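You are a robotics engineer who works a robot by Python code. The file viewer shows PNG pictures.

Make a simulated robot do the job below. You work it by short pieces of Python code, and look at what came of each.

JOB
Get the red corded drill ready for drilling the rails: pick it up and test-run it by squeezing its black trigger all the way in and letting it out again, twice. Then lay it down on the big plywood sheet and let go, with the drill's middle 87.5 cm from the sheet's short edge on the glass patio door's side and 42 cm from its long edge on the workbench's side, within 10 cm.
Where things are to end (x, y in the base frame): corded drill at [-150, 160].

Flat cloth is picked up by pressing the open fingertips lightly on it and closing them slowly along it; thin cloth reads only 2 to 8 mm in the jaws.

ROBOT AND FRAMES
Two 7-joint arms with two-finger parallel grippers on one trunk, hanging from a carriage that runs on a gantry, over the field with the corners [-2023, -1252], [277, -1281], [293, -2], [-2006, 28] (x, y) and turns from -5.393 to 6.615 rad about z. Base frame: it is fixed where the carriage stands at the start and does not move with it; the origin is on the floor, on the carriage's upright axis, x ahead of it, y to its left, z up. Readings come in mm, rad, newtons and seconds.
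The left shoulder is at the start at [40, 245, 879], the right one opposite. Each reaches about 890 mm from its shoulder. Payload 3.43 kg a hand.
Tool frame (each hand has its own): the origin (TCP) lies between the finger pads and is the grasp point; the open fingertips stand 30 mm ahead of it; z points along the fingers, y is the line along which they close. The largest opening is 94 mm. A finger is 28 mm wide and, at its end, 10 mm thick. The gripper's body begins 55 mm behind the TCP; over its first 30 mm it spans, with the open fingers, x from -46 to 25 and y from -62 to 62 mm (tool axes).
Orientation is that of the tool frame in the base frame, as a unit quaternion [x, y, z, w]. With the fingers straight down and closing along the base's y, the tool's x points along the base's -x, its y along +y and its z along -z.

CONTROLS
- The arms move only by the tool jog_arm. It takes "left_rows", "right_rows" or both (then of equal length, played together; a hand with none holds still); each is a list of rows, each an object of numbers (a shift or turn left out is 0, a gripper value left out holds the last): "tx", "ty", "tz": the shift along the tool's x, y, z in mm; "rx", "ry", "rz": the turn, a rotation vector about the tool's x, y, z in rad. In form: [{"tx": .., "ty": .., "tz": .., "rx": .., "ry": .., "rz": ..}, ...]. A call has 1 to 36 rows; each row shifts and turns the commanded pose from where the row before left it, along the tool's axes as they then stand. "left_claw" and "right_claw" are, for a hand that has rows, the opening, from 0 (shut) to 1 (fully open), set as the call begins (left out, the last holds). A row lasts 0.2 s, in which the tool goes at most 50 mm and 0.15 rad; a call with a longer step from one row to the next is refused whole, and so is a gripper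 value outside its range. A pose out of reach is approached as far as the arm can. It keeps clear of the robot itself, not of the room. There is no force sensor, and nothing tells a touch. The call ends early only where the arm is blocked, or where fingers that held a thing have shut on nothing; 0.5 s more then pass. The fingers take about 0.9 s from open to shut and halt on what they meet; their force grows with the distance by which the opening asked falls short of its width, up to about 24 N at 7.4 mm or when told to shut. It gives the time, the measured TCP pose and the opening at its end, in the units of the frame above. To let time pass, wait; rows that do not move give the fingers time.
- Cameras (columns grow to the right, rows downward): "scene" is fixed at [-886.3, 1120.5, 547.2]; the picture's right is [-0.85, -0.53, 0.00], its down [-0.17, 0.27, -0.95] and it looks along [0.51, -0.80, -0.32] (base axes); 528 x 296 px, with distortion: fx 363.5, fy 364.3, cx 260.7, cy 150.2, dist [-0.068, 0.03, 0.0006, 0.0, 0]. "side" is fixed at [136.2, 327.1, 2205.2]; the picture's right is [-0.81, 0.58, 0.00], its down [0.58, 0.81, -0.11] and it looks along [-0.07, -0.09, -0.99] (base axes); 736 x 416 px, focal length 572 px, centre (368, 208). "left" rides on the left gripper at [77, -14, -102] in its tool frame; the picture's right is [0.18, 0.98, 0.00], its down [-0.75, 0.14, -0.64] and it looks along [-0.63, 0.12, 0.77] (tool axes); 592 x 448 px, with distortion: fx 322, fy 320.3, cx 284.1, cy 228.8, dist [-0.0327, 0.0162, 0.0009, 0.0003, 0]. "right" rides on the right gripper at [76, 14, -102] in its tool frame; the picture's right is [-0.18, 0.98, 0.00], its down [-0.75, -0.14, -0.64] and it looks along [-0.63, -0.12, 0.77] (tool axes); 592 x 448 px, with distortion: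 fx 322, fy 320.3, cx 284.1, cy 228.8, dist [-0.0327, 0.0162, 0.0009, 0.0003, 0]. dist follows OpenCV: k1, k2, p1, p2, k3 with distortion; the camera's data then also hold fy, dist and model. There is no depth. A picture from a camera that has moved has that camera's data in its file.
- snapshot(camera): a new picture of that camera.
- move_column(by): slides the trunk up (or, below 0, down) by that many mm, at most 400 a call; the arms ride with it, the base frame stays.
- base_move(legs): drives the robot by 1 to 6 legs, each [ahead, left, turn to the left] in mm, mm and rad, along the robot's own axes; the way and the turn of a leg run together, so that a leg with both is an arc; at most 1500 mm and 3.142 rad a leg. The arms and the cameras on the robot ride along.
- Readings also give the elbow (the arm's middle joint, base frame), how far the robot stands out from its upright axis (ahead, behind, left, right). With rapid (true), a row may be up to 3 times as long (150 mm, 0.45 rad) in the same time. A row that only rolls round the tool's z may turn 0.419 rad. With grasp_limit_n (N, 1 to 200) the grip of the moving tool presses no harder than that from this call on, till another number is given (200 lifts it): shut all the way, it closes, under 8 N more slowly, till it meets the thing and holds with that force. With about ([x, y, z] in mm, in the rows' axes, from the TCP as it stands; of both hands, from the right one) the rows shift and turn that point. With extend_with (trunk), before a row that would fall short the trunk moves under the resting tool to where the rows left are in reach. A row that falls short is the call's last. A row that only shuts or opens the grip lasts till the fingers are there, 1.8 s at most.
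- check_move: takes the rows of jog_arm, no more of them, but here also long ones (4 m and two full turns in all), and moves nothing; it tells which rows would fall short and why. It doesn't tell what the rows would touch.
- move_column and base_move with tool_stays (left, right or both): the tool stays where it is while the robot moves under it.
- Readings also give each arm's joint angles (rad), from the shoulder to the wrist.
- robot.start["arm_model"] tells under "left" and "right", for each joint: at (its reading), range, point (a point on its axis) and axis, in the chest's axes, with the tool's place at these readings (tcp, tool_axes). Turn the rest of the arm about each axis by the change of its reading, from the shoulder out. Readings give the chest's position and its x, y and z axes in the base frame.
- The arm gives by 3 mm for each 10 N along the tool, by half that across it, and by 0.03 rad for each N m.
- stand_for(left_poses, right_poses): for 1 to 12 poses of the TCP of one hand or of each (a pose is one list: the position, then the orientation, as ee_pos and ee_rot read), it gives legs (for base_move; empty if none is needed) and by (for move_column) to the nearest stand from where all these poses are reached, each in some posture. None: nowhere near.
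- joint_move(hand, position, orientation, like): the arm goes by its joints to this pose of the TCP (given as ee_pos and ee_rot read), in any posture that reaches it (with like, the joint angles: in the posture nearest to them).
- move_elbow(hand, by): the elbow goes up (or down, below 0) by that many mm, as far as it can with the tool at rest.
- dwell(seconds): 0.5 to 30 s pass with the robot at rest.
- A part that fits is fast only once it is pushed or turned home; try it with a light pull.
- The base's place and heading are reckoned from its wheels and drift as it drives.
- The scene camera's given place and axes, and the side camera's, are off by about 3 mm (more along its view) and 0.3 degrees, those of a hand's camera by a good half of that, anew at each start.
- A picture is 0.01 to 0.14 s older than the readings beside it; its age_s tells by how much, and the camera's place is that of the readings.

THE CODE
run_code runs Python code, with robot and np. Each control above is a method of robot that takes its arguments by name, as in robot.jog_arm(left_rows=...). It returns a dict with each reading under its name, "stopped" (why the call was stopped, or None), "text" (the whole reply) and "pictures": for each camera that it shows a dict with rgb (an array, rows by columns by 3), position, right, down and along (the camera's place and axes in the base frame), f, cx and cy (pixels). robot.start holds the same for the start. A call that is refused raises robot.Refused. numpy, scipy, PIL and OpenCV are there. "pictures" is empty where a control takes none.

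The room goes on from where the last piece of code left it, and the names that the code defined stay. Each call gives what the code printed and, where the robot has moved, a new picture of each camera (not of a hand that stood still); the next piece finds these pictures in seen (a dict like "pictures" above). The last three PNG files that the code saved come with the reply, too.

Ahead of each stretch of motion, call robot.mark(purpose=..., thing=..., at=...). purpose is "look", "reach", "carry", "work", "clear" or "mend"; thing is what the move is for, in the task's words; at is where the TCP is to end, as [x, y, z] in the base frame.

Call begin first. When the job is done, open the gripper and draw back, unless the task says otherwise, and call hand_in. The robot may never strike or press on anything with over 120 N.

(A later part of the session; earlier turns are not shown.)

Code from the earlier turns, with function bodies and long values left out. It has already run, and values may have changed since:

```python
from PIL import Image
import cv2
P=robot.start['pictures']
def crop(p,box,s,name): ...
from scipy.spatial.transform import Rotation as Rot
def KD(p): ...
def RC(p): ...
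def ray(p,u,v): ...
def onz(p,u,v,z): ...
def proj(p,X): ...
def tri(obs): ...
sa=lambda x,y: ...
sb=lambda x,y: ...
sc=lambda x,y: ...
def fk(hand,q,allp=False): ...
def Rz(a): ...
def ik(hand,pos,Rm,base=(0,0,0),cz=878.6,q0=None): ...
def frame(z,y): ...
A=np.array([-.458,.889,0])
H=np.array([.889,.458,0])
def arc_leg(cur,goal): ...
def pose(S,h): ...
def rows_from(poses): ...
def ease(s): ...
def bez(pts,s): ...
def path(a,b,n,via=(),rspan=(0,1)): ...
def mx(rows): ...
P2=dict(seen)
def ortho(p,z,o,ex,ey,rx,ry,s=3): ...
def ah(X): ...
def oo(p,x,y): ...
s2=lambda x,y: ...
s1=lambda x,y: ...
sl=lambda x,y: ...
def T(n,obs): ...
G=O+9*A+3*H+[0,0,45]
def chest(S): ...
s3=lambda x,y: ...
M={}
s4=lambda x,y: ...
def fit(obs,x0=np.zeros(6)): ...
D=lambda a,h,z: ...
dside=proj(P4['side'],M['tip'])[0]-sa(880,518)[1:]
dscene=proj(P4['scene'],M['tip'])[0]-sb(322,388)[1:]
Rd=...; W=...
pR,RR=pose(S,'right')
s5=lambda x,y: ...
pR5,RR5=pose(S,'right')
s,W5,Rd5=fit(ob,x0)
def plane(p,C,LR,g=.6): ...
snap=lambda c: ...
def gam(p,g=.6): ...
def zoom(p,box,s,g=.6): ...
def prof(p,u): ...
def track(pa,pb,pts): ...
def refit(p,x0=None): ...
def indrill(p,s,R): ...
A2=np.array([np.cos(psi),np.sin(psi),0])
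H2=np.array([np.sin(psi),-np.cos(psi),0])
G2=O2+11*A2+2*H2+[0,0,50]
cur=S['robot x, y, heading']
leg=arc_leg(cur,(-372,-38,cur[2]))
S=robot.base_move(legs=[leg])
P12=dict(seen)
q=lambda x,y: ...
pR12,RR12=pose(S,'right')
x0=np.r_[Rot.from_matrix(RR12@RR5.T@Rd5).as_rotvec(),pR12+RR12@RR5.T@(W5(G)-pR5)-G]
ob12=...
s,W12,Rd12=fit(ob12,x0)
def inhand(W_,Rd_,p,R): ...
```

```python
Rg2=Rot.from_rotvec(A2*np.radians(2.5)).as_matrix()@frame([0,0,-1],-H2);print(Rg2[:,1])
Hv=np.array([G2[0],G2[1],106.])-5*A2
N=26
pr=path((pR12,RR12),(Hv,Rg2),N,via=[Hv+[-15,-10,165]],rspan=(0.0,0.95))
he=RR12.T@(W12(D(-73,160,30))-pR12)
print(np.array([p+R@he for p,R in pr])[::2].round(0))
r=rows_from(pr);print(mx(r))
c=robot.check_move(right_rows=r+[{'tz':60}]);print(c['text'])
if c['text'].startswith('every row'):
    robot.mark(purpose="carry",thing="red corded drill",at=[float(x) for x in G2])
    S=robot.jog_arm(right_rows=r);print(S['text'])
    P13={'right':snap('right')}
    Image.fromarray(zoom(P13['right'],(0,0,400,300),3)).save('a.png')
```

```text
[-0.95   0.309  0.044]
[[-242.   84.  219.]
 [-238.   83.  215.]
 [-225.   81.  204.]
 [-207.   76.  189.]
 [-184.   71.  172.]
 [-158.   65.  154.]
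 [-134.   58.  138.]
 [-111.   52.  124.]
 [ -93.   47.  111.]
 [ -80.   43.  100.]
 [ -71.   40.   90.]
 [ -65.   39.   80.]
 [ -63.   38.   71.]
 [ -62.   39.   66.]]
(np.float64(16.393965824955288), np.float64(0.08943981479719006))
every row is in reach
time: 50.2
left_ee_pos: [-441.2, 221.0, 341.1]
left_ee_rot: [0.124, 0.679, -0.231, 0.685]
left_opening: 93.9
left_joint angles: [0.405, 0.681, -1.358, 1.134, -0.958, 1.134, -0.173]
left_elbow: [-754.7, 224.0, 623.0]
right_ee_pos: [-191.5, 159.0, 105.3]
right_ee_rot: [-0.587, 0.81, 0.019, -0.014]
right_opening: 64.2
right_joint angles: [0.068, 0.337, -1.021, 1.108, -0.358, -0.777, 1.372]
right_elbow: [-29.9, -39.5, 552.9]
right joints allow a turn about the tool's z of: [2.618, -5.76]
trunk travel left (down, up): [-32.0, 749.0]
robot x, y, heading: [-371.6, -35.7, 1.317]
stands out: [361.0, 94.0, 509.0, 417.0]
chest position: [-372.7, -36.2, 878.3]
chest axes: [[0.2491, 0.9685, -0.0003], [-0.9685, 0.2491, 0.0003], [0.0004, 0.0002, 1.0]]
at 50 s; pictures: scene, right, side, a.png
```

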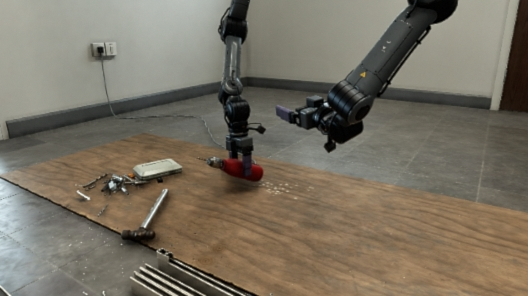

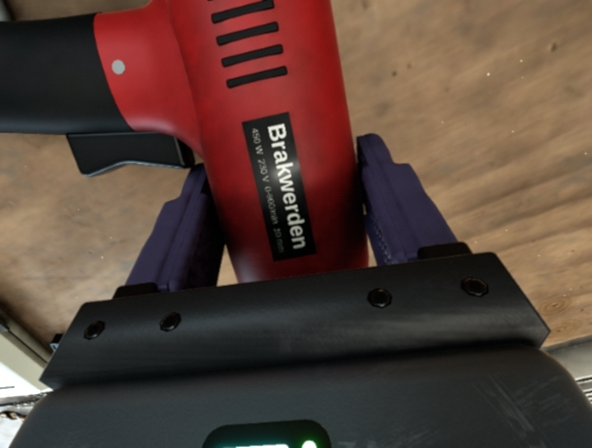

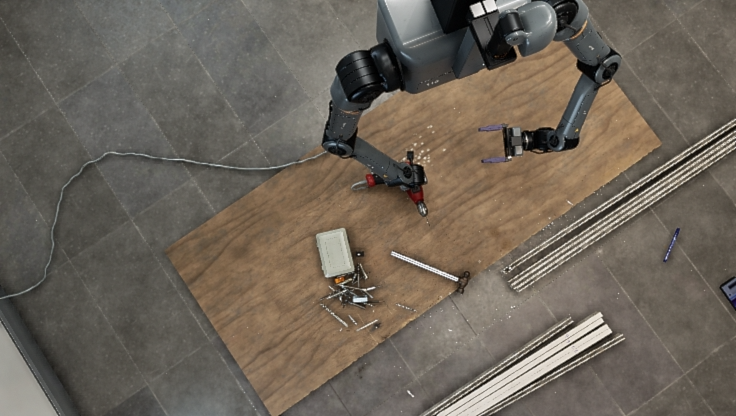

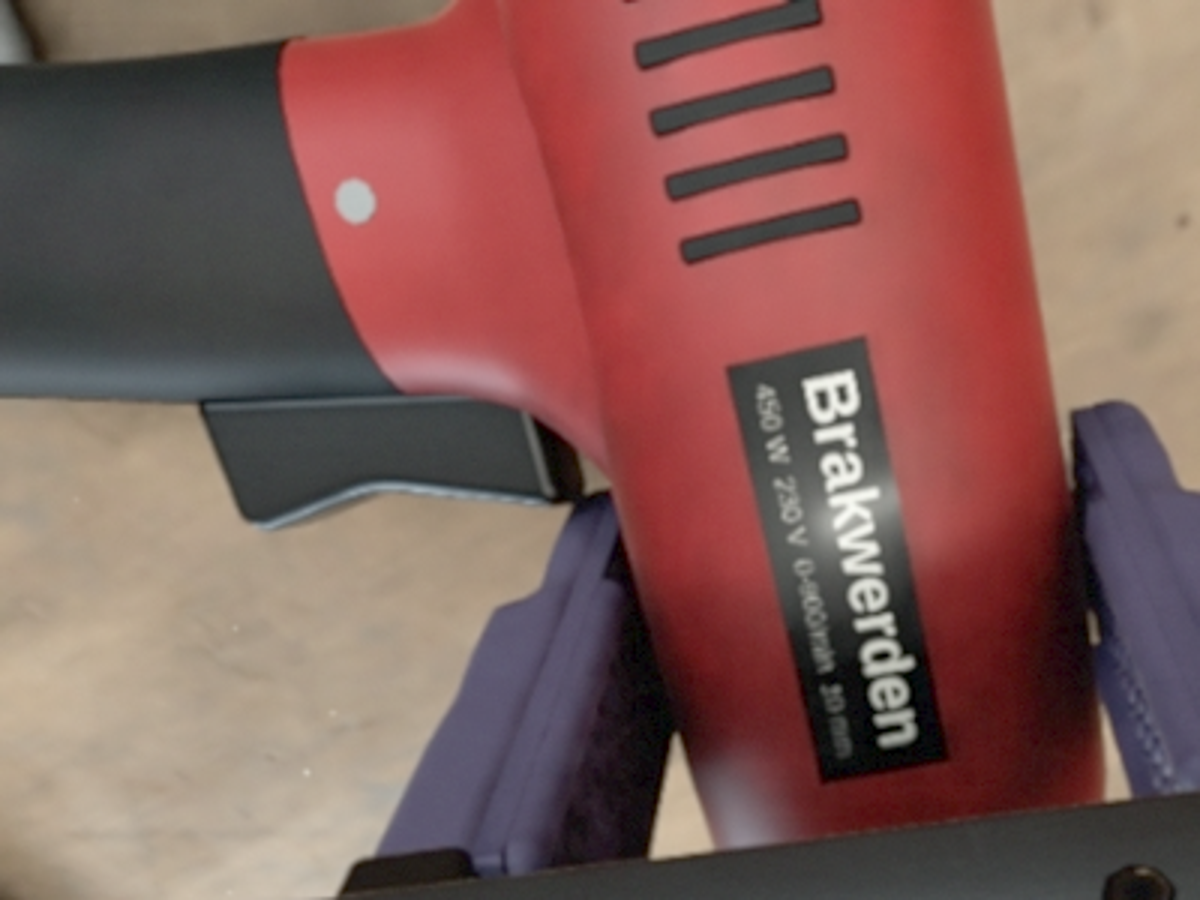

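```python
q=lambda x,y:(P13['right'],x/3-.5,y/3-.5)
pR13,RR13=pose(S,'right')
x0=np.r_[Rot.from_matrix(RR13@RR5.T@Rd5).as_rotvec(),pR13+RR13@RR5.T@(W5(G)-pR5)-G]
ob13=[('screw',q(355,201)),('lrt',q(865,335)),('lrb',q(726,367)),('lft',q(949,762)),('lfb',q(821,784)),('v1t',q(859,210)),('v1b',q(683,253)),('v4t',q(821,10)),('v4b',q(637,58))]
s,W13,Rd13=fit(ob13,x0);x13=s.x;print(s.fun.round(1));inhand(W13,Rd13,pR13,RR13)
for k,X in dict(axis=D(11,2,39),rear=D(-70,2,39),hend=D(-70,148,30),tip=M['tip'],mid=D(20,42,39)).items(): print(k,W13(X))
crop(seen['side'],(290,110,470,250),7,'b.png')
crop(seen['scene'],(170,110,320,210),8,'c.png')
```

```text
[ 0.2  0.5  0.5  0.5 -0.5 -0.6  0.4 -0.1 -0.2 -0.5  0.5  0.6 -1.  -0.   0.5  0.5 -0.4 -0.9]
axis pt in tool [-0.739  0.01  16.459] A [-0.9    0.04  -0.434] H [ 0.001 -0.996 -0.094]
axis [-192.019  159.941   88.86 ]
rear [-213.236   90.169   53.6  ]
hend [-73.112  48.184  52.365]
tip [-142.789  322.394  171.704]
mid [-151.707  155.203   94.656]
at 50 s; pictures: b.png, c.png
```

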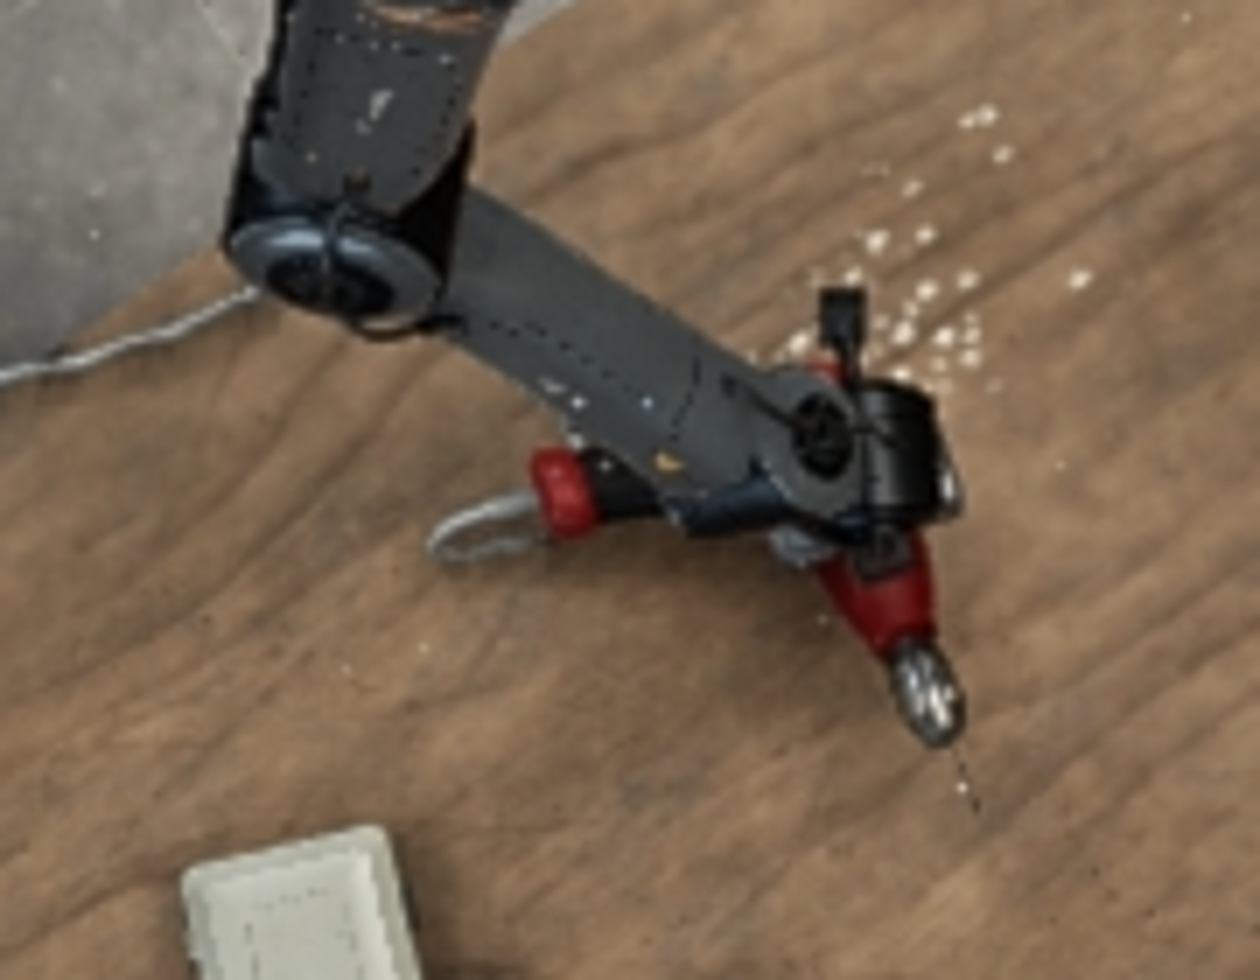

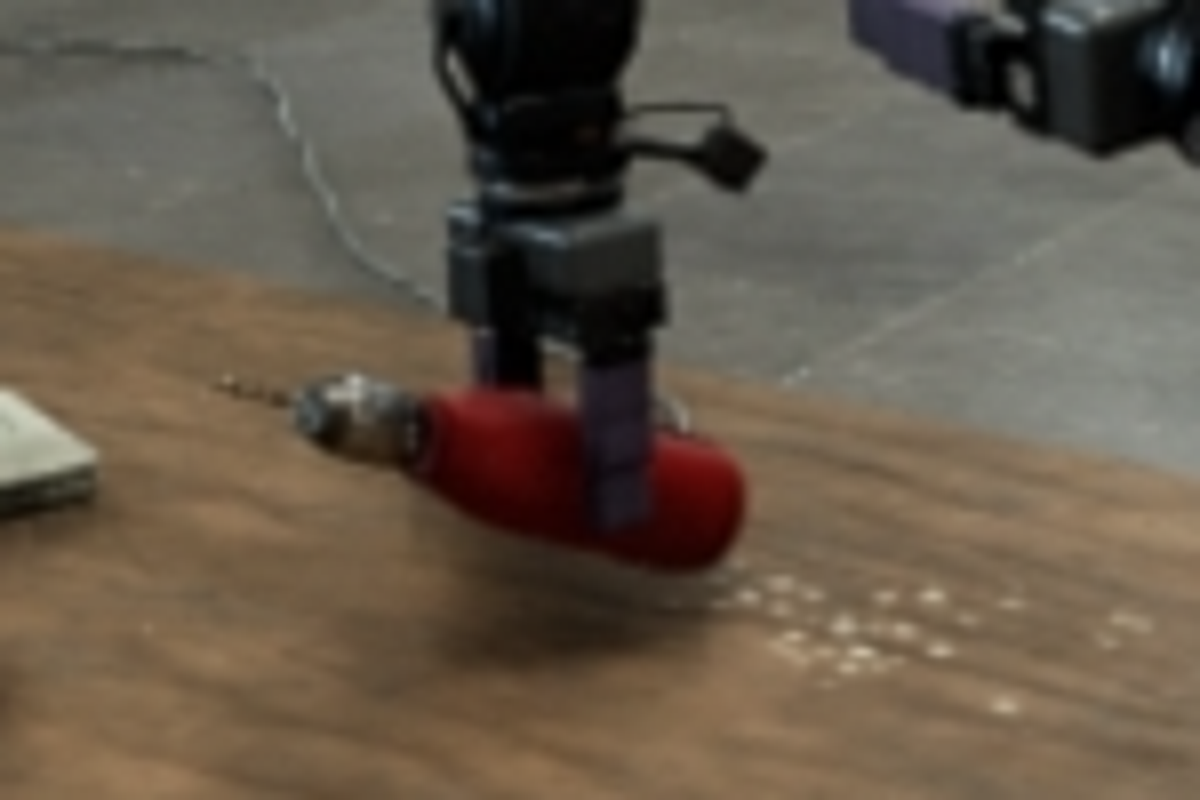

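```python
P13.update(side=seen['side'],scene=seen['scene'])
sd=lambda x,y:(P13['side'],*(np.array([290+x/7-.5,110+y/7-.5])+dside))
sn=lambda x,y:(P13['scene'],*(np.array([170+x/8-.5,110+y/8-.5])+dscene))
for c_,z in (((530,500),50),((432,545),32),((470,553),16),((540,541),13),((255,292),13),((100,350),13)): print(c_,onz(*sd(*c_),z))
for c_ in ((440,300),(660,395),(684,428)): print(c_,onz(*sn(*c_),13))
for c_ in ((5,5),(20,55)): print(c_,onz(*q(*c_),13))
ims=[]
for p in (P13['side'],P13['right'],P13['scene'],P12['side']):
    im=ortho(p,13,[0,0,0],np.array([1.,0,0]),np.array([0,-1.,0]),(-280,120),(-220,180),1.6);im=(255*(im/255.)**.6).astype(np.uint8).copy()
    for a in range(-250,120,50): cv2.line(im,(int((a+280)*1.6),0),(int((a+280)*1.6),12),(0,255,0),1);cv2.putText(im,str(a),(int((a+280)*1.6),24),0,.4,(0,0,255))
    for a in range(-200,180,50): cv2.line(im,(0,int((a+220)*1.6)),(12,int((a+220)*1.6)),(0,255,0),1);cv2.putText(im,str(-a),(14,int((a+220)*1.6)),0,.4,(0,0,255))
    ol=np.array([W13(D(a,h,39-h*.06)) for a,h in [(-88,-30),(90,-30),(90,34),(-25,34),(-45,130),(-43,155),(-92,150),(-86,130),(-73,34),(-88,34)]])
    cv2.polylines(im,[np.int32(np.c_[ol[:,0]+280,220-ol[:,1]]*1.6)],True,(255,255,0),1)
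    ims.append(im)
Image.fromarray(np.vstack([np.hstack(ims[:2]),np.hstack(ims[2:])])).save('a.png')
```

```text
(530, 500) [-62.999  44.654  50.   ]
(432, 545) [-6.364 31.397 32.   ]
(470, 553) [-21.928  45.066  16.   ]
(540, 541) [-57.587  61.721  13.   ]
(255, 292) [  -9.727 -144.835   13.   ]
(100, 350) [  79.408 -168.052   13.   ]
(440, 300) [ 159.183 -206.077   13.   ]
(660, 395) [ -48.837 -133.973   13.   ]
(684, 428) [-88.704 -97.031  13.   ]
(5, 5) [-105.733   37.731   13.   ]
(20, 55) [-101.287   42.958   13.   ]
at 50 s; pictures: a.png
```

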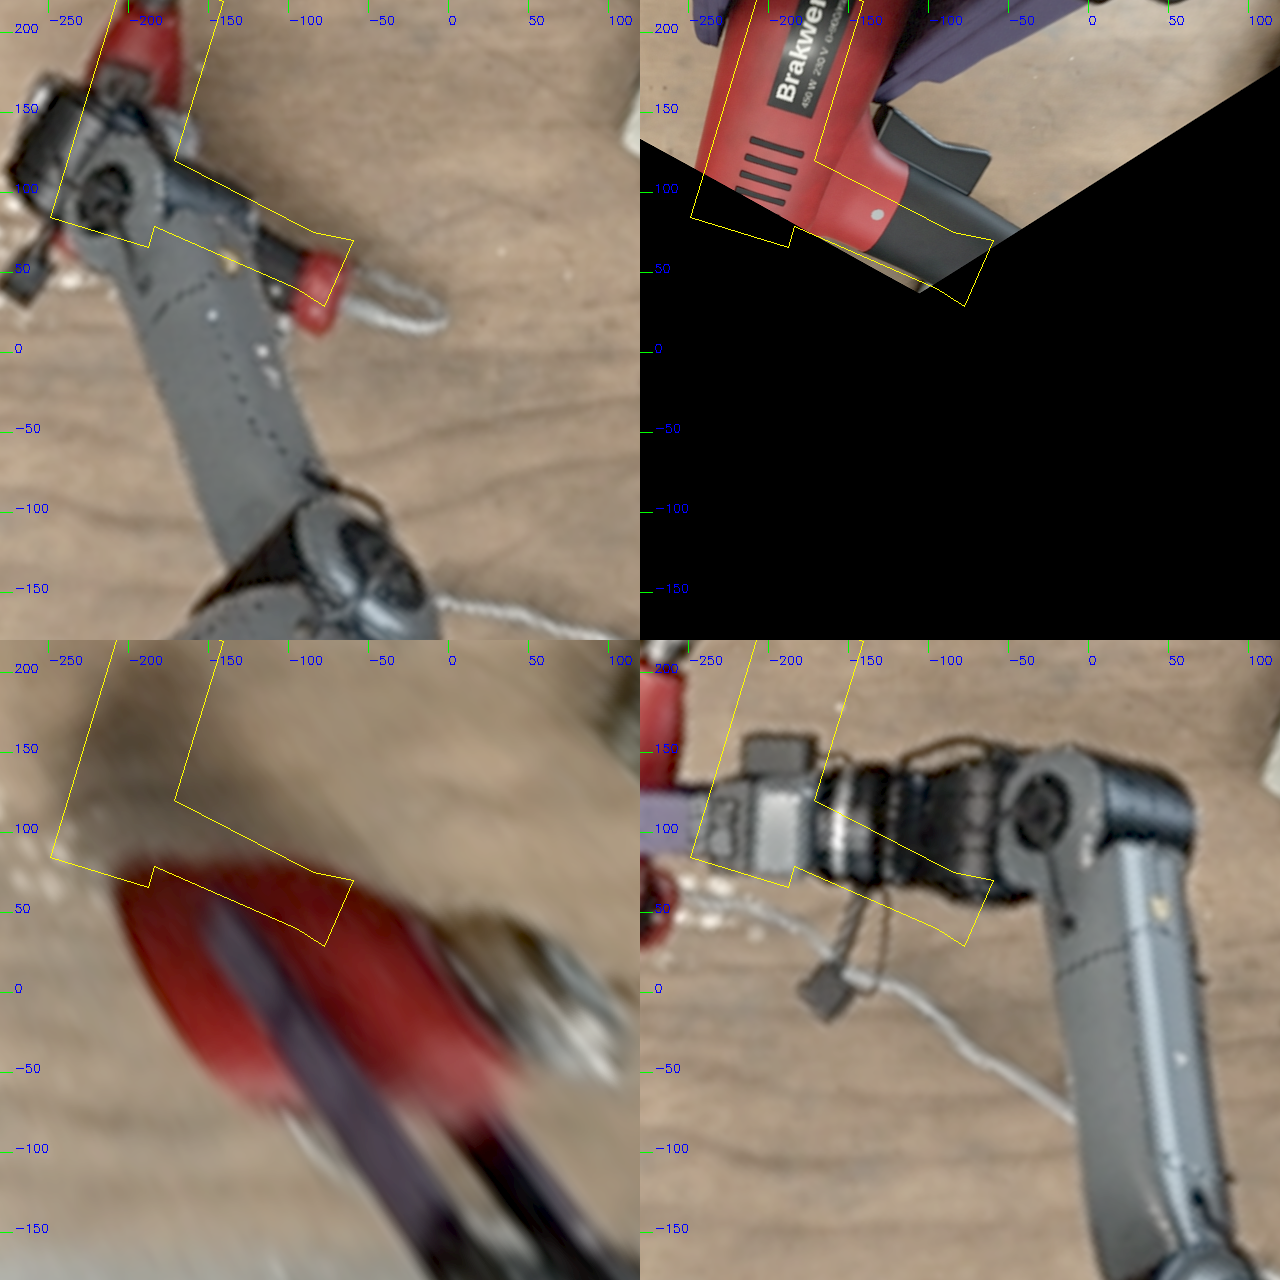

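```python
Rg3=Rz(np.radians(20))@RR13
Hv3=np.array([-221,164,103.])
r=rows_from(path((pR13,RR13),(Hv3,Rg3),8,via=[(pR13+Hv3)/2+[0,0,10]]));print(mx(r))
c=robot.check_move(right_rows=r+[{'tz':52,'tx':-5}]);print(c['text'])
if c['text'].startswith('every row'):
    robot.mark(purpose="carry",thing="red corded drill",at=[-221,168,55])
    S=robot.jog_arm(right_rows=r);print(S['text'])
    P14={k:snap(k) for k in('right','side','scene')}
    crop(P14['side'],(290,110,470,250),7,'b.png')
    crop(P14['scene'],(170,110,320,210),8,'c.png')
```

```text
(np.float64(5.601605348529562), np.float64(0.06408630847166681))
every row is in reach
time: 52.9
left_ee_pos: [-440.7, 220.0, 340.8]
left_ee_rot: [0.123, 0.68, -0.23, 0.686]
left_opening: 93.9
left_joint angles: [0.405, 0.681, -1.358, 1.134, -0.958, 1.134, -0.173]
left_elbow: [-754.7, 224.0, 623.0]
right_ee_pos: [-220.0, 164.8, 102.6]
right_ee_rot: [0.718, -0.696, -0.011, 0.017]
right_opening: 64.2
right_joint angles: [0.157, 0.281, -1.157, 1.038, -0.405, -0.771, 1.175]
right_elbow: [-42.6, -13.3, 552.4]
right joints allow a turn about the tool's z of: [2.793, -5.411]
trunk travel left (down, up): [-32.0, 749.0]
robot x, y, heading: [-371.6, -35.7, 1.317]
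stands out: [361.0, 94.0, 509.0, 396.0]
chest position: [-372.3, -36.6, 878.3]
chest axes: [[0.2491, 0.9685, -0.0005], [-0.9685, 0.2491, 0.0], [0.0002, 0.0005, 1.0]]
at 53 s; pictures: scene, right, side, b.png, c.png
```

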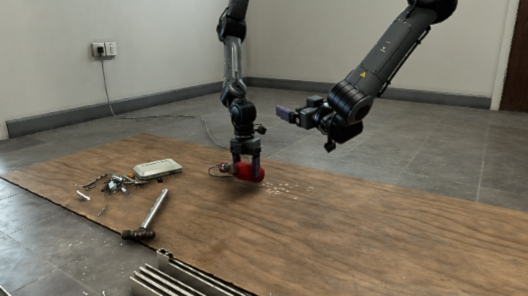

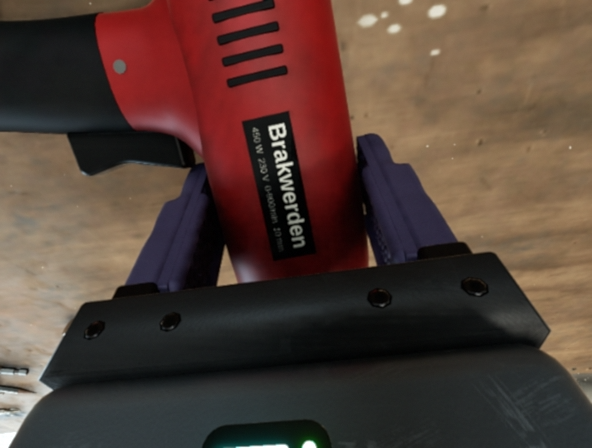

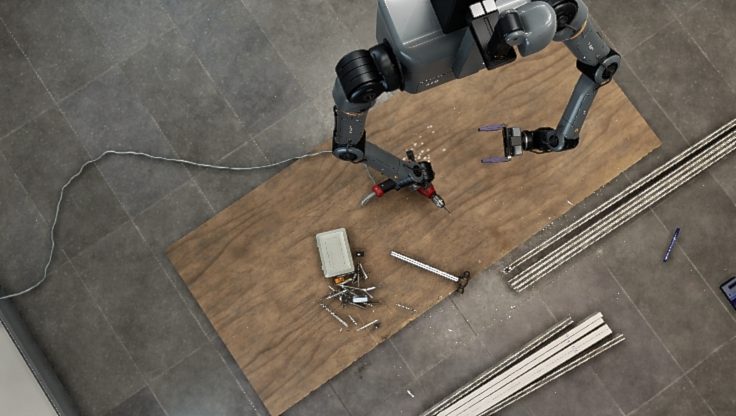

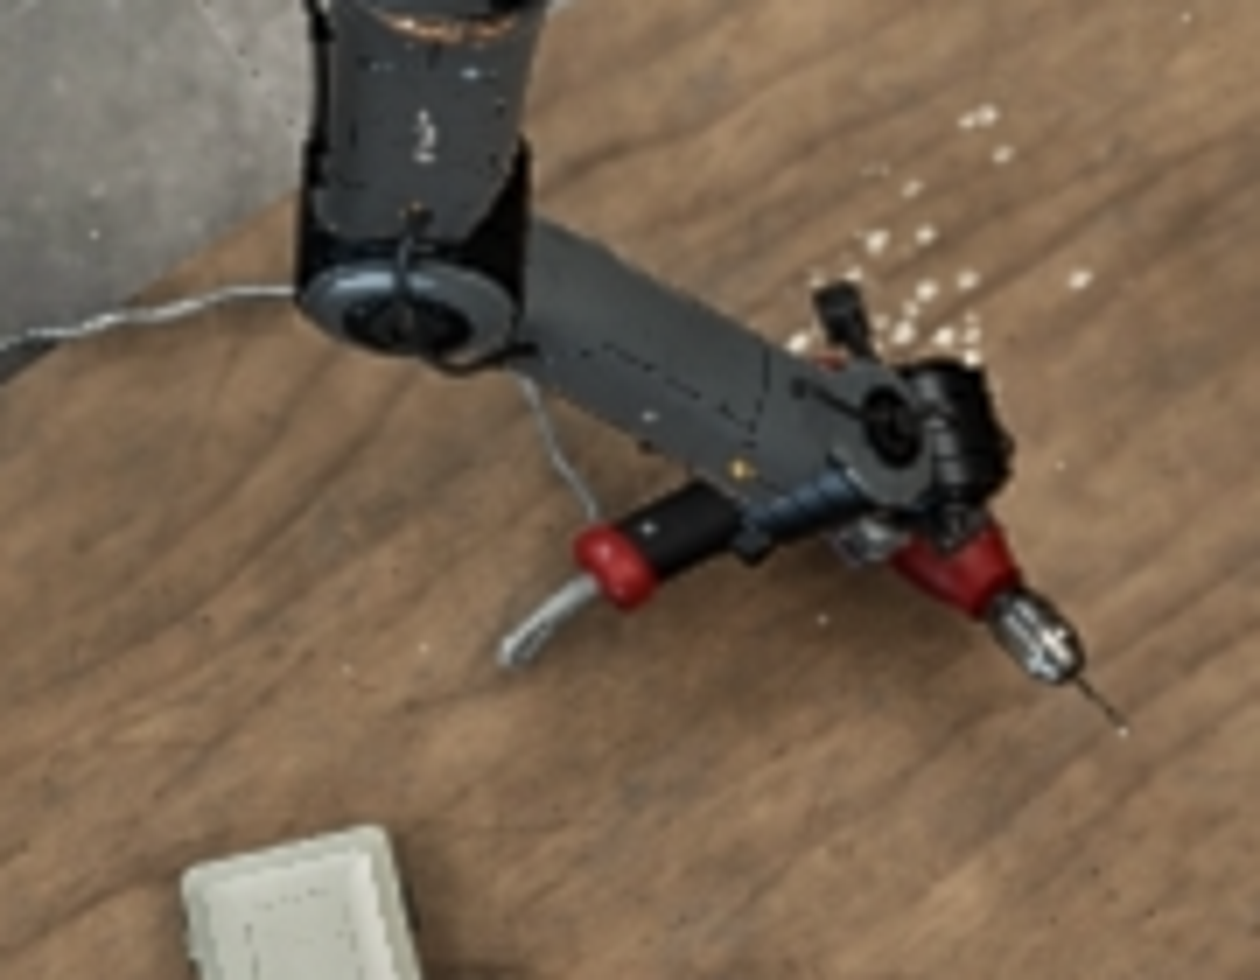

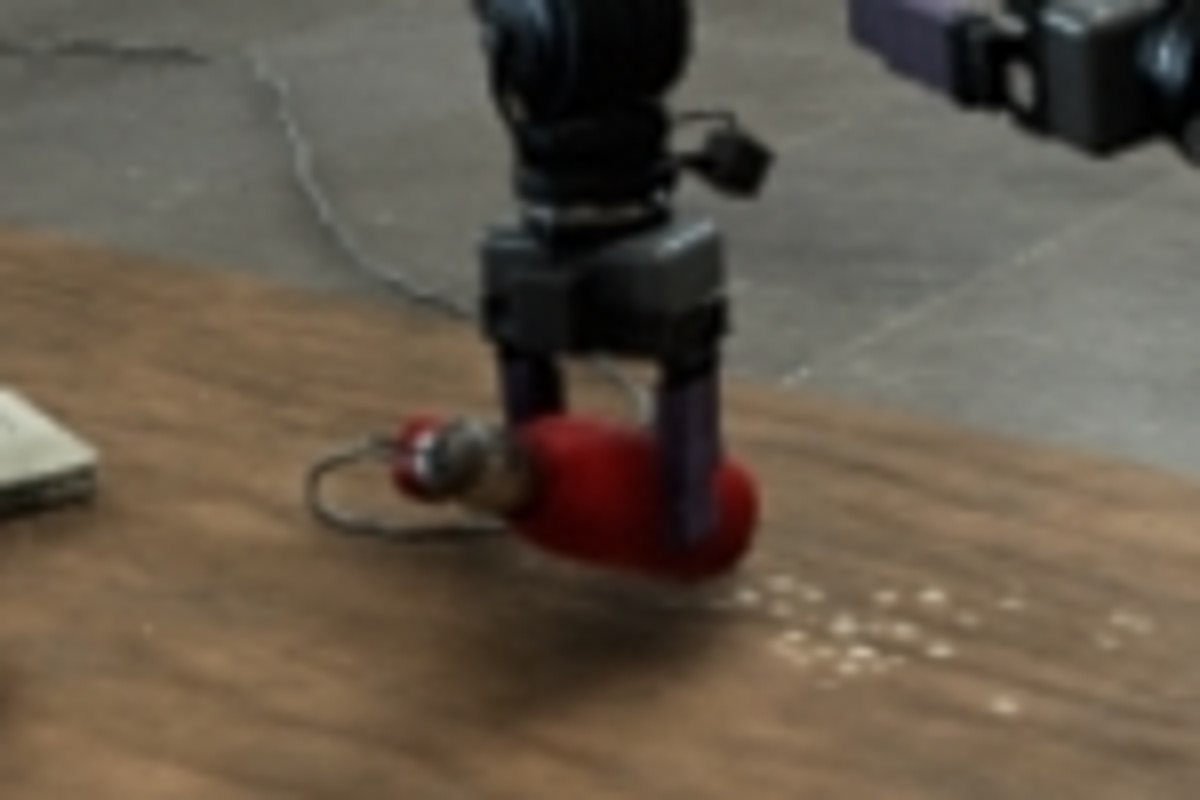

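```python
p14,R14=pose(S,'right')
Rg4=R14@Rot.from_rotvec([0,np.radians(7),0]).as_matrix();print(Rg4[:,2])
Gd=np.array([p14[0],p14[1]+6,55.5])
r=rows_from(path((p14,R14),(Gd,Rg4),12,via=[p14+[0,6,-22]],rspan=(0,.5)));print(mx(r))
c=robot.check_move(right_rows=r);print(c['text'],ik('right',Gd,Rg4,chest(S),q0=S['right_joint angles']))
if c['text'].startswith('every row') and Rg4[1,2]<0:
    robot.mark(purpose="carry",thing="red corded drill",at=[float(x) for x in Gd])
    S=robot.jog_arm(right_rows=r);print(S['text'])
    P15={k:snap(k) for k in('right','side','scene')}
    Image.fromarray(zoom(P15['right'],(0,0,400,300),3)).save('a.png')
    crop(P15['side'],(290,110,470,250),7,'b.png')
    crop(P15['scene'],(170,110,320,210),8,'c.png')
```

```text
[-0.035 -0.131 -0.991]
(np.float64(5.916458988252776), np.float64(0.029412029987311853))
every row is in reach (array([ 0.244,  0.006, -0.991,  0.47 , -0.402, -0.639,  0.919]), 0.0, 0.41)
time: 55.9
left_ee_pos: [-440.7, 220.2, 340.2]
left_ee_rot: [0.124, 0.68, -0.23, 0.685]
left_opening: 93.9
left_joint angles: [0.405, 0.679, -1.36, 1.133, -0.956, 1.134, -0.175]
left_elbow: [-754.1, 223.5, 620.6]
right_ee_pos: [-219.9, 170.9, 57.7]
right_ee_rot: [0.72, -0.691, 0.03, 0.058]
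right_opening: 63.5
right_joint angles: [0.276, 0.023, -1.119, 0.482, -0.457, -0.592, 1.059]
right_elbow: [-115.9, 46.4, 554.0]
right joints allow a turn about the tool's z of: [2.269, -5.411]
trunk travel left (down, up): [-32.0, 749.0]
robot x, y, heading: [-371.6, -35.8, 1.317]
stands out: [362.0, 94.0, 509.0, 315.0]
chest position: [-371.8, -34.4, 878.8]
chest axes: [[0.2491, 0.9685, 0.0], [-0.9685, 0.2491, 0.0002], [0.0002, 0.0, 1.0]]
at 56 s; pictures: scene, right, side, a.png, b.png, c.png
```

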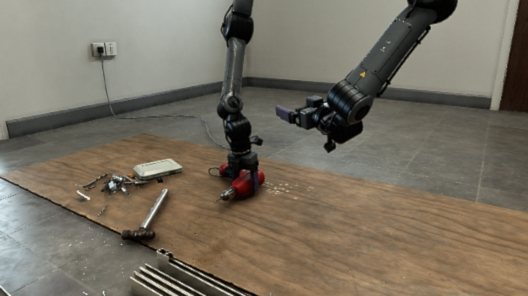

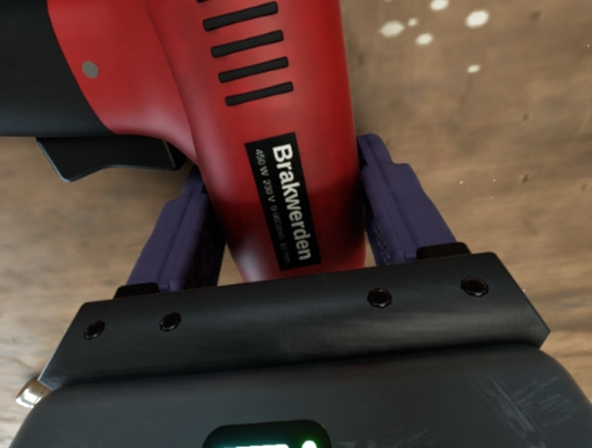

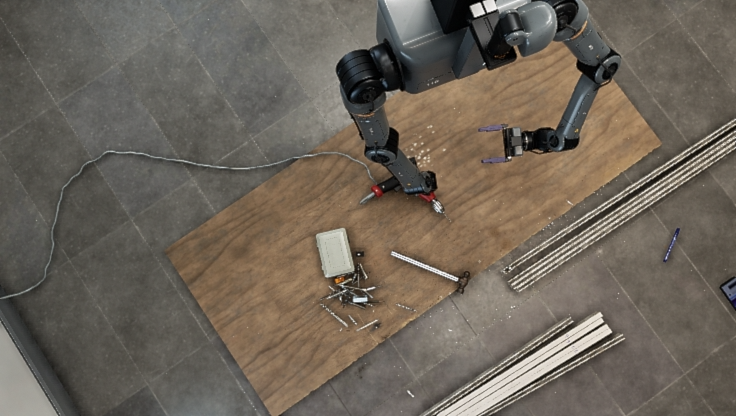

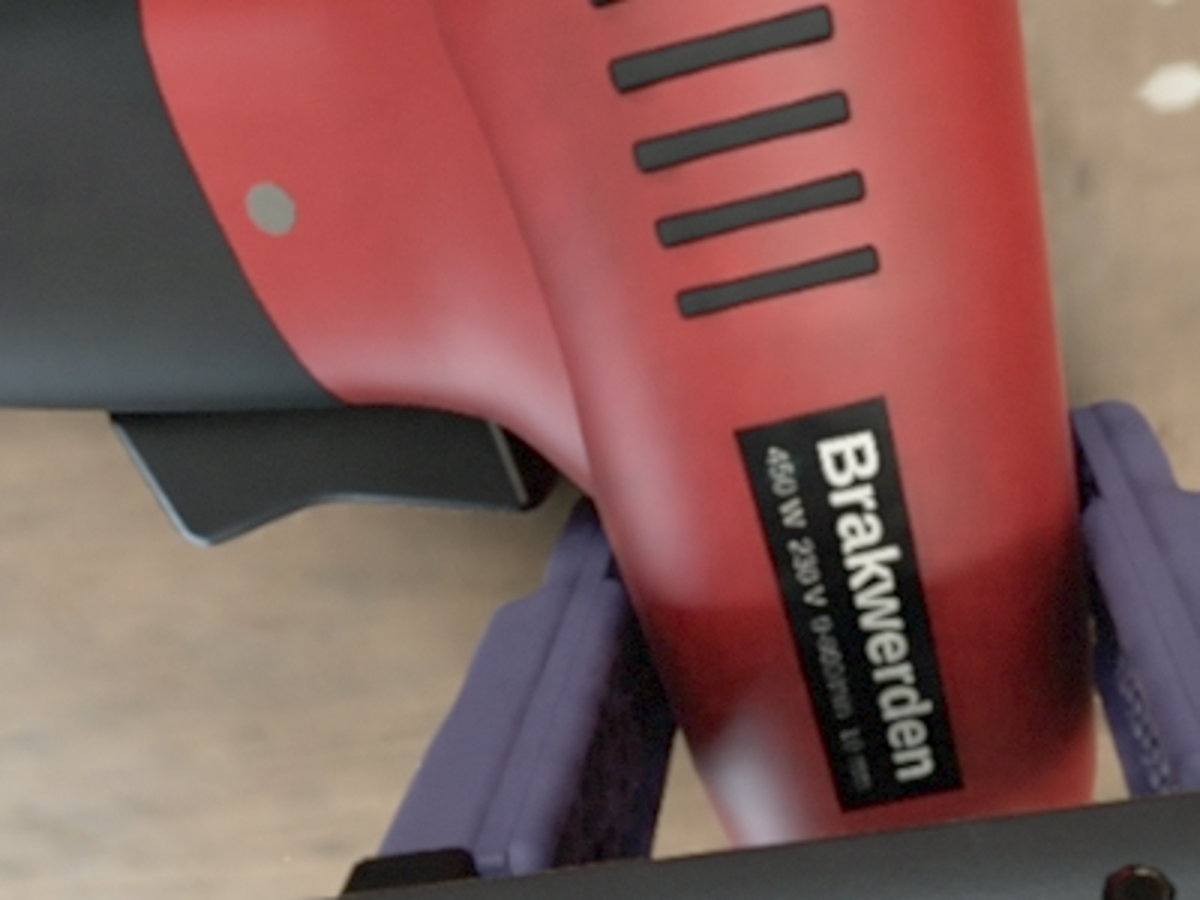

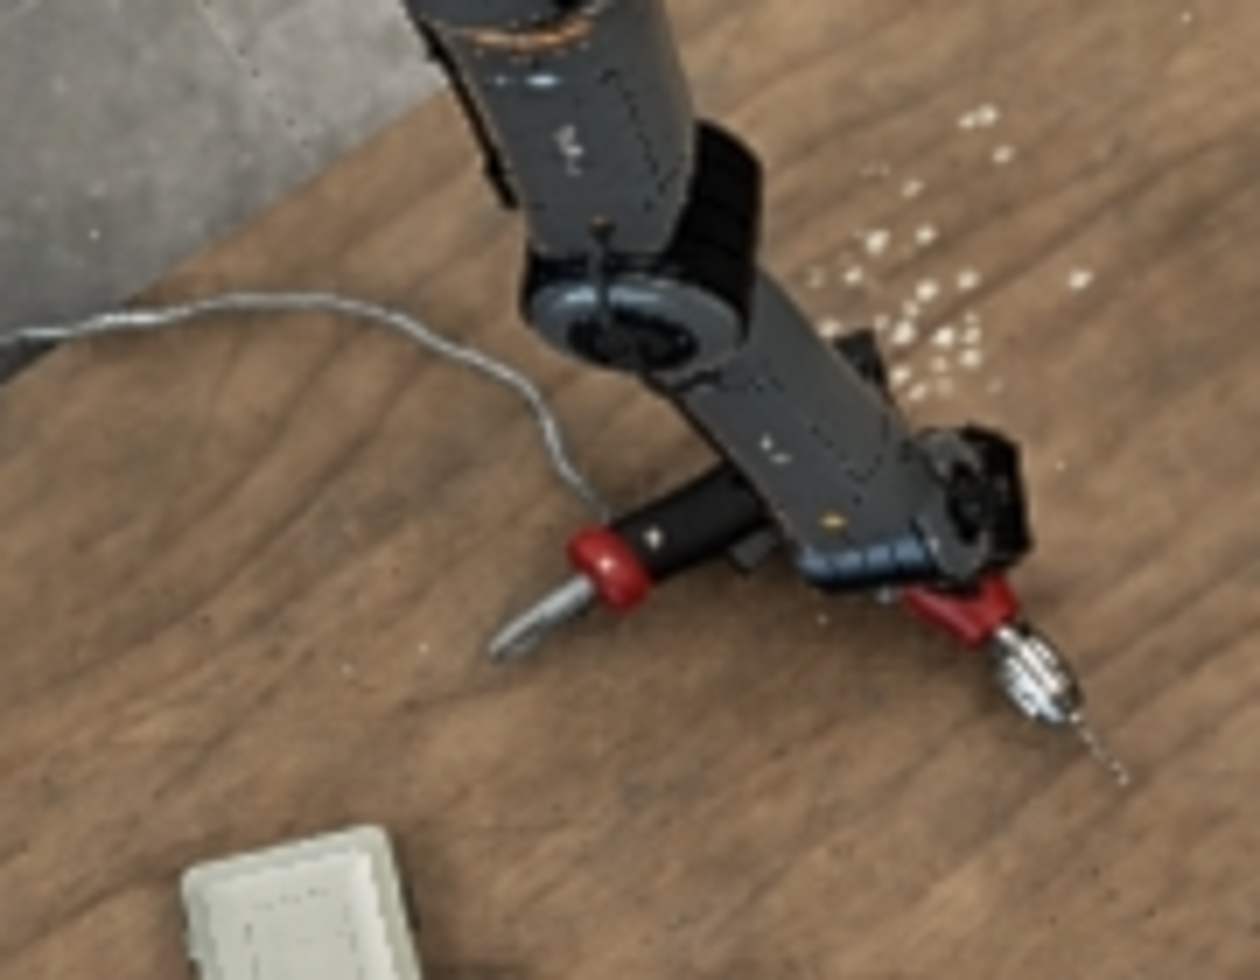

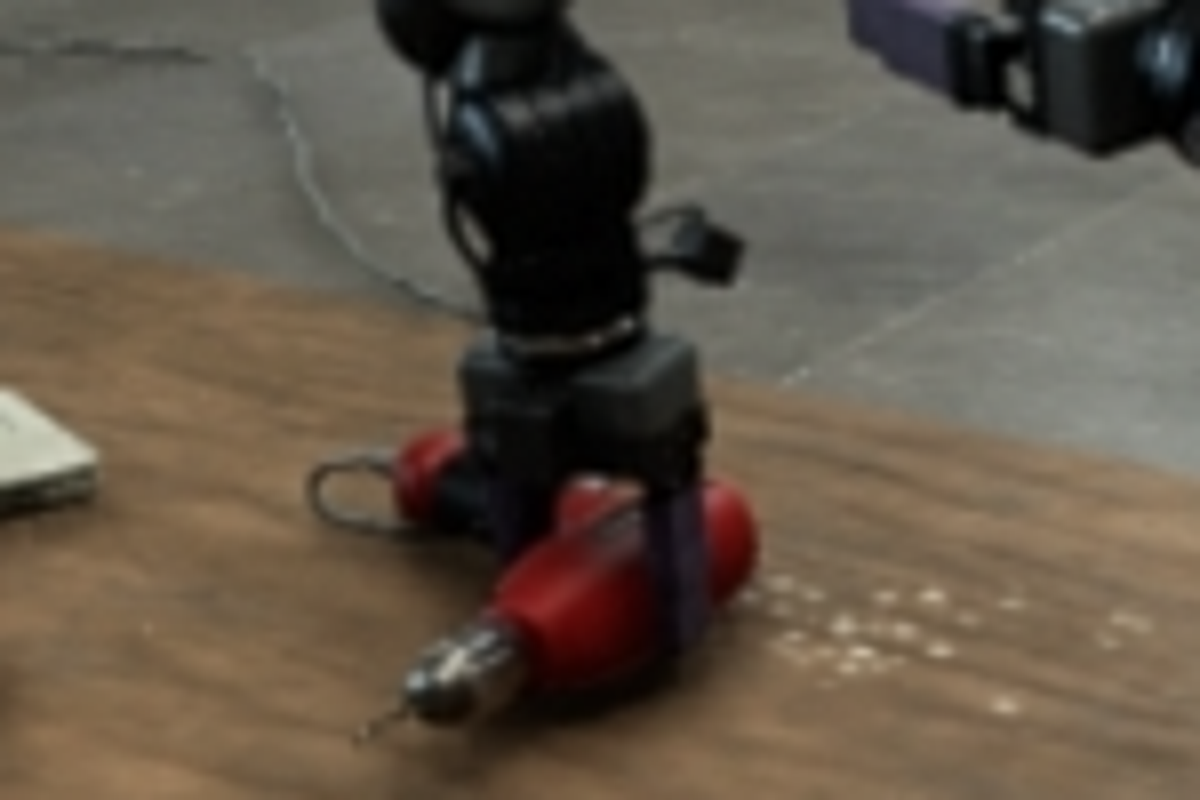

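```python
q=lambda x,y:(P15['right'],x/3-.5,y/3-.5)
pR15,RR15=pose(S,'right')
x0=np.r_[Rot.from_matrix(RR15@RR5.T@Rd5).as_rotvec(),pR15+RR15@RR5.T@(W5(G)-pR5)-G]
ob15=[('screw',q(271,209)),('lrt',q(885,396)),('lrb',q(733,432)),('lft',q(965,789)),('lfb',q(842,813)),('v1t',q(877,259)),('v1b',q(679,306)),('v4t',q(831,21)),('v4b',q(611,77))]
s,W15,Rd15=fit(ob15,x0);print(s.fun.round(1));inhand(W15,Rd15,pR15,RR15)
for k,X in dict(axis=D(11,2,39),rear=D(-70,2,39),hend=D(-70,148,30),tip=M['tip'],mid=D(20,42,39),bbox=D(56,63,39),com=D(-15,25,39)).items(): print(k,W15(X))
for a_,b_ in (((368,21),(392,28)),((437,11),(478,18)),((435,53),(474,69)),((395,29),(425,39))):
    print(tri([(P14['right'],*a_),(P15['right'],*b_)]))
```

```text
[ 0.   0.2  0.2  0.3 -0.1 -0.8  0.3 -0.  -0.1 -0.1  0.2  0.1 -0.9  0.3  0.3  0.6 -0.1 -0.5]
axis pt in tool [ 0.912  0.789 15.472] A [-0.983  0.036 -0.183] H [-0.011 -0.991 -0.135]
axis [-221.219  168.032   42.505]
rear [-215.414   87.39    37.52 ]
hend [-69.552  97.626  41.813]
tip [-234.941  356.015   54.816]
mid [-182.115  179.629   46.686]
bbox [-163.827  216.854   50.805]
com [-196.5    143.663   42.991]
(array([-280.898,  116.394,   -5.607]), [0.1, 0.1])
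(array([-319.207,  117.581,   -3.837]), [0.3, 0.3])
(array([-320.997,  139.311,   -3.945]), [0.3, 0.3])
(array([-297.099,  123.184,   -7.112]), [0.1, 0.1])
at 56 s; pictures: none, as the robot has not moved
```

```python
r=rows_from(path((pR15,RR15),(pR15+[0,0,-4.5],RR15),3))
S=robot.jog_arm(right_rows=r);print(S['right_ee_pos'],S['right_opening'],S['stopped'])
p16,R16=pose(S,'right');out=p16+[25,0,190]
robot.mark(purpose="clear",thing="red corded drill",at=[float(x) for x in out])
r=[{}]*4+rows_from(path((p16,R16),(out,R16),10,via=[p16-R16[:,2]*100]))
S=robot.jog_arm(right_rows=r,right_claw=1.0);print(S['text'])
```

```text
[-219.5, 171.4, 54.5] 63.5 None
time: 61.3
left_ee_pos: [-440.5, 219.9, 340.2]
left_ee_rot: [0.123, 0.68, -0.23, 0.686]
left_opening: 93.9
left_joint angles: [0.405, 0.679, -1.36, 1.133, -0.956, 1.134, -0.175]
left_elbow: [-754.1, 223.5, 620.6]
right_ee_pos: [-196.5, 167.2, 242.0]
right_ee_rot: [0.717, -0.694, 0.03, 0.058]
right_opening: 93.9
right_joint angles: [0.063, 0.379, -0.763, 1.532, -1.21, -1.131, 1.642]
right_elbow: [-11.3, -46.4, 558.5]
right joints allow a turn about the tool's z of: [3.84, -5.76]
trunk travel left (down, up): [-32.0, 749.0]
robot x, y, heading: [-371.6, -35.7, 1.317]
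stands out: [361.0, 94.0, 509.0, 434.0]
chest position: [-371.5, -34.6, 878.9]
chest axes: [[0.2491, 0.9685, -0.0001], [-0.9685, 0.2491, 0.0], [0.0001, 0.0001, 1.0]]
at 61 s; pictures: scene, right, side
```

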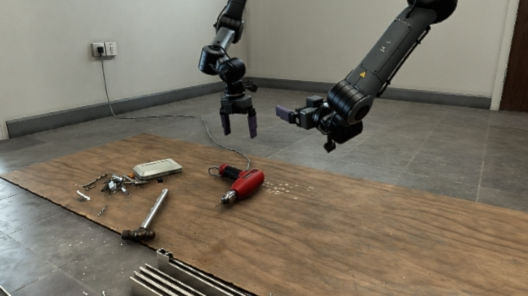

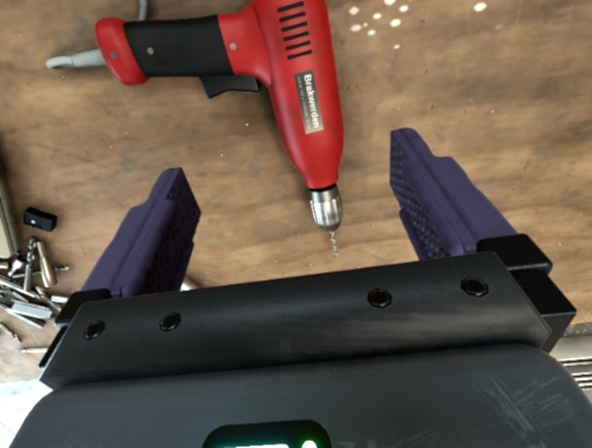

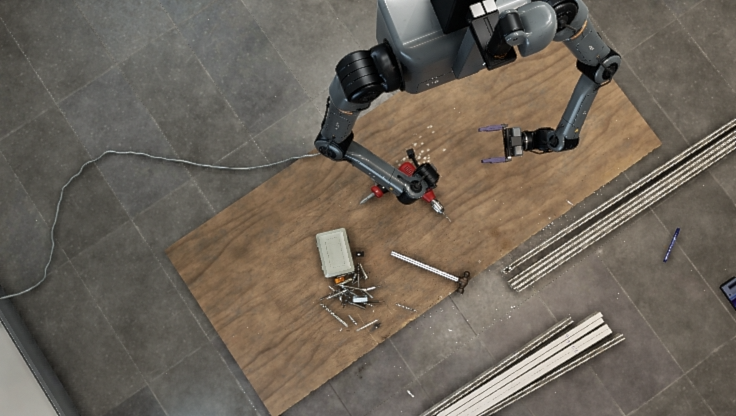

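```python
PF=dict(seen)
robot.dwell(seconds=2.0)
PG={k:snap(k) for k in('right','side','scene')}
print('drift px',np.array(track(PF['right'],PG['right'],[(150,50),(233,46),(308,100),(326,205)]))-[(150,50),(233,46),(308,100),(326,205)])
tip=onz(PF['right'],336,254,40);lab=onz(PF['right'],309,102,70);Af=tip-lab;Af[2]=0;Af/=np.linalg.norm(Af);Hf=np.array([Af[1],-Af[0],0])
Of=lab-6*Af-3*Hf;print(tip,lab,'side tip',onz(PF['side'],450,221,40))
c1,c2,c3=[onz(P['side'],*c_,9)[:2] for c_ in((165,249),(272,416),(662,145))]
def dist(p,a,b_): d=(b_-a)/np.linalg.norm(b_-a);v=p-a;return abs(d[0]*v[1]-d[1]*v[0])
for k,(a,h) in dict(mid=(20,42),bbox=(56,63),com=(-15,25)).items():
    m=(Of+a*Af+h*Hf)[:2];print(k,m,'off',np.linalg.norm(m-[-150,160]).round(),'edges',dist(m,c1,c2).round(),dist(m,c2,c3).round())
Image.fromarray(np.hstack([zoom(p,(300,215,490,345),4,1) for p in(P2['side'],PG['side'])])).save('a.png')
Image.fromarray(np.hstack([zoom(p,(60,30,280,250),3,1) for p in(P2['scene'],PG['scene'])])).save('b.png')
```

```text
drift px [[ 0.25 -0.25]
 [ 0.25 -0.25]
 [ 0.25 -0.25]
 [ 0.25 -0.25]]
[-236.889  350.589   40.   ] [-222.08   161.839   70.   ] side tip [-233.044  346.511   40.   ]
mid [-184.295  178.846] off 39.0 edges 908.0 389.0
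bbox [-166.175  216.378] off 59.0 edges 891.0 351.0
com [-198.505  142.624] off 52.0 edges 921.0 426.0
at 63 s; pictures: scene, side, a.png, b.png
```

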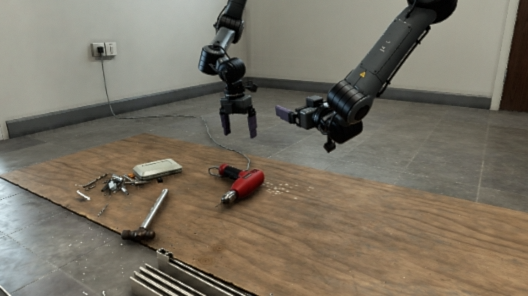

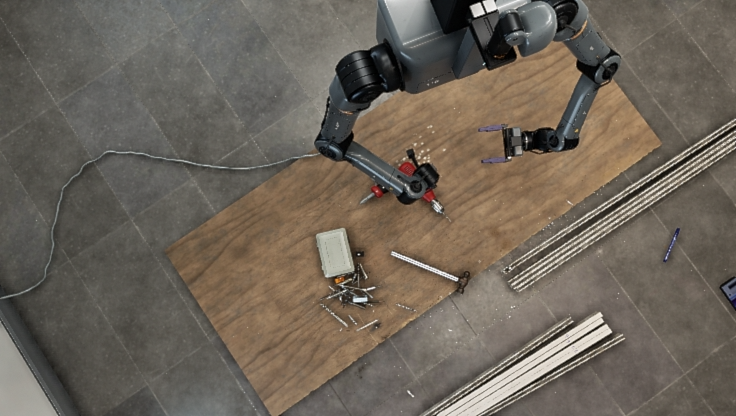

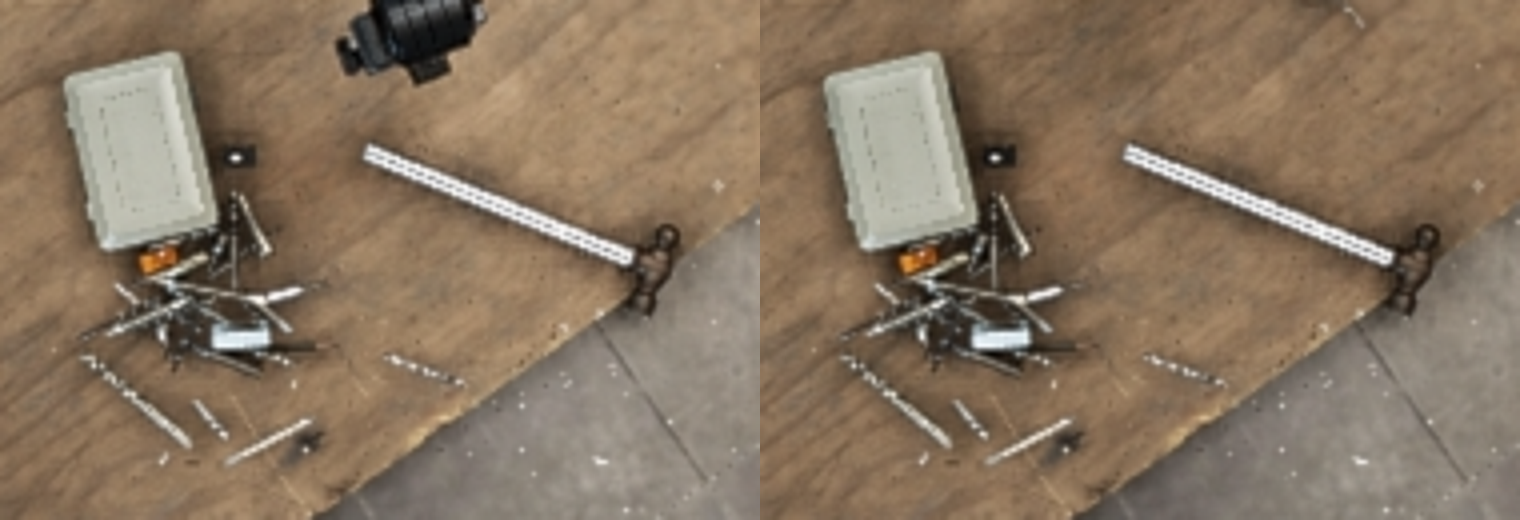

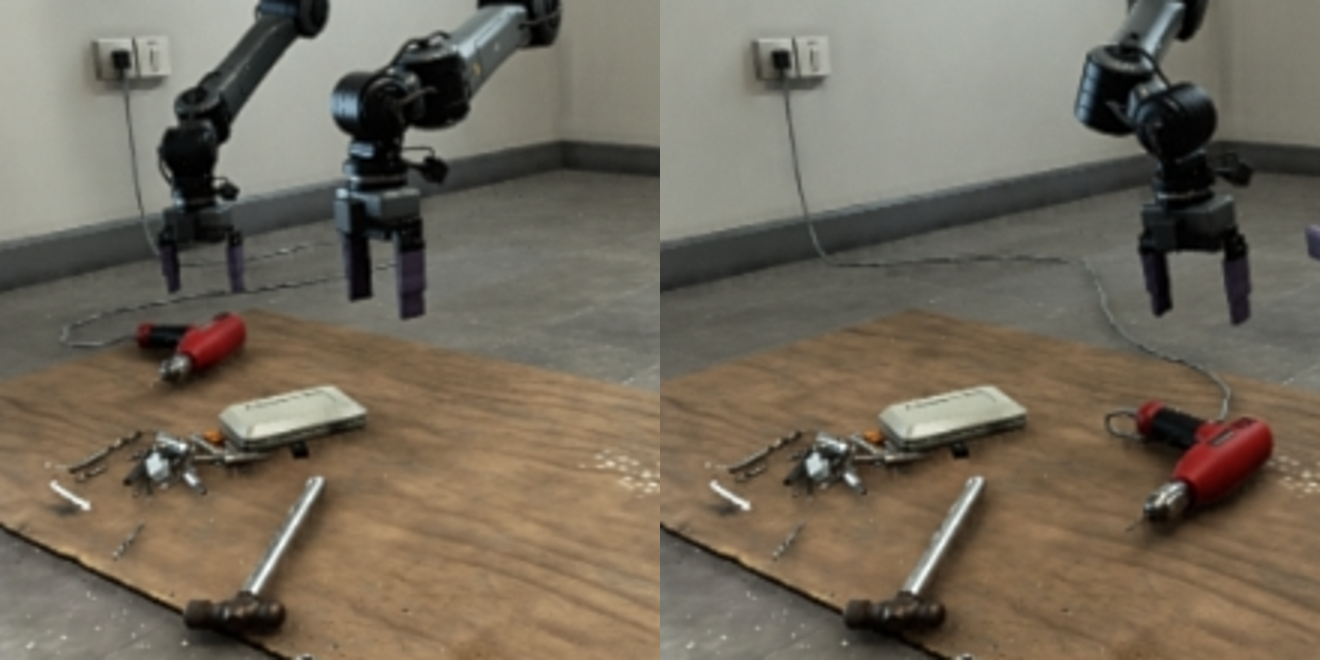

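Request:
hand_in()

```text
Handed in.
```

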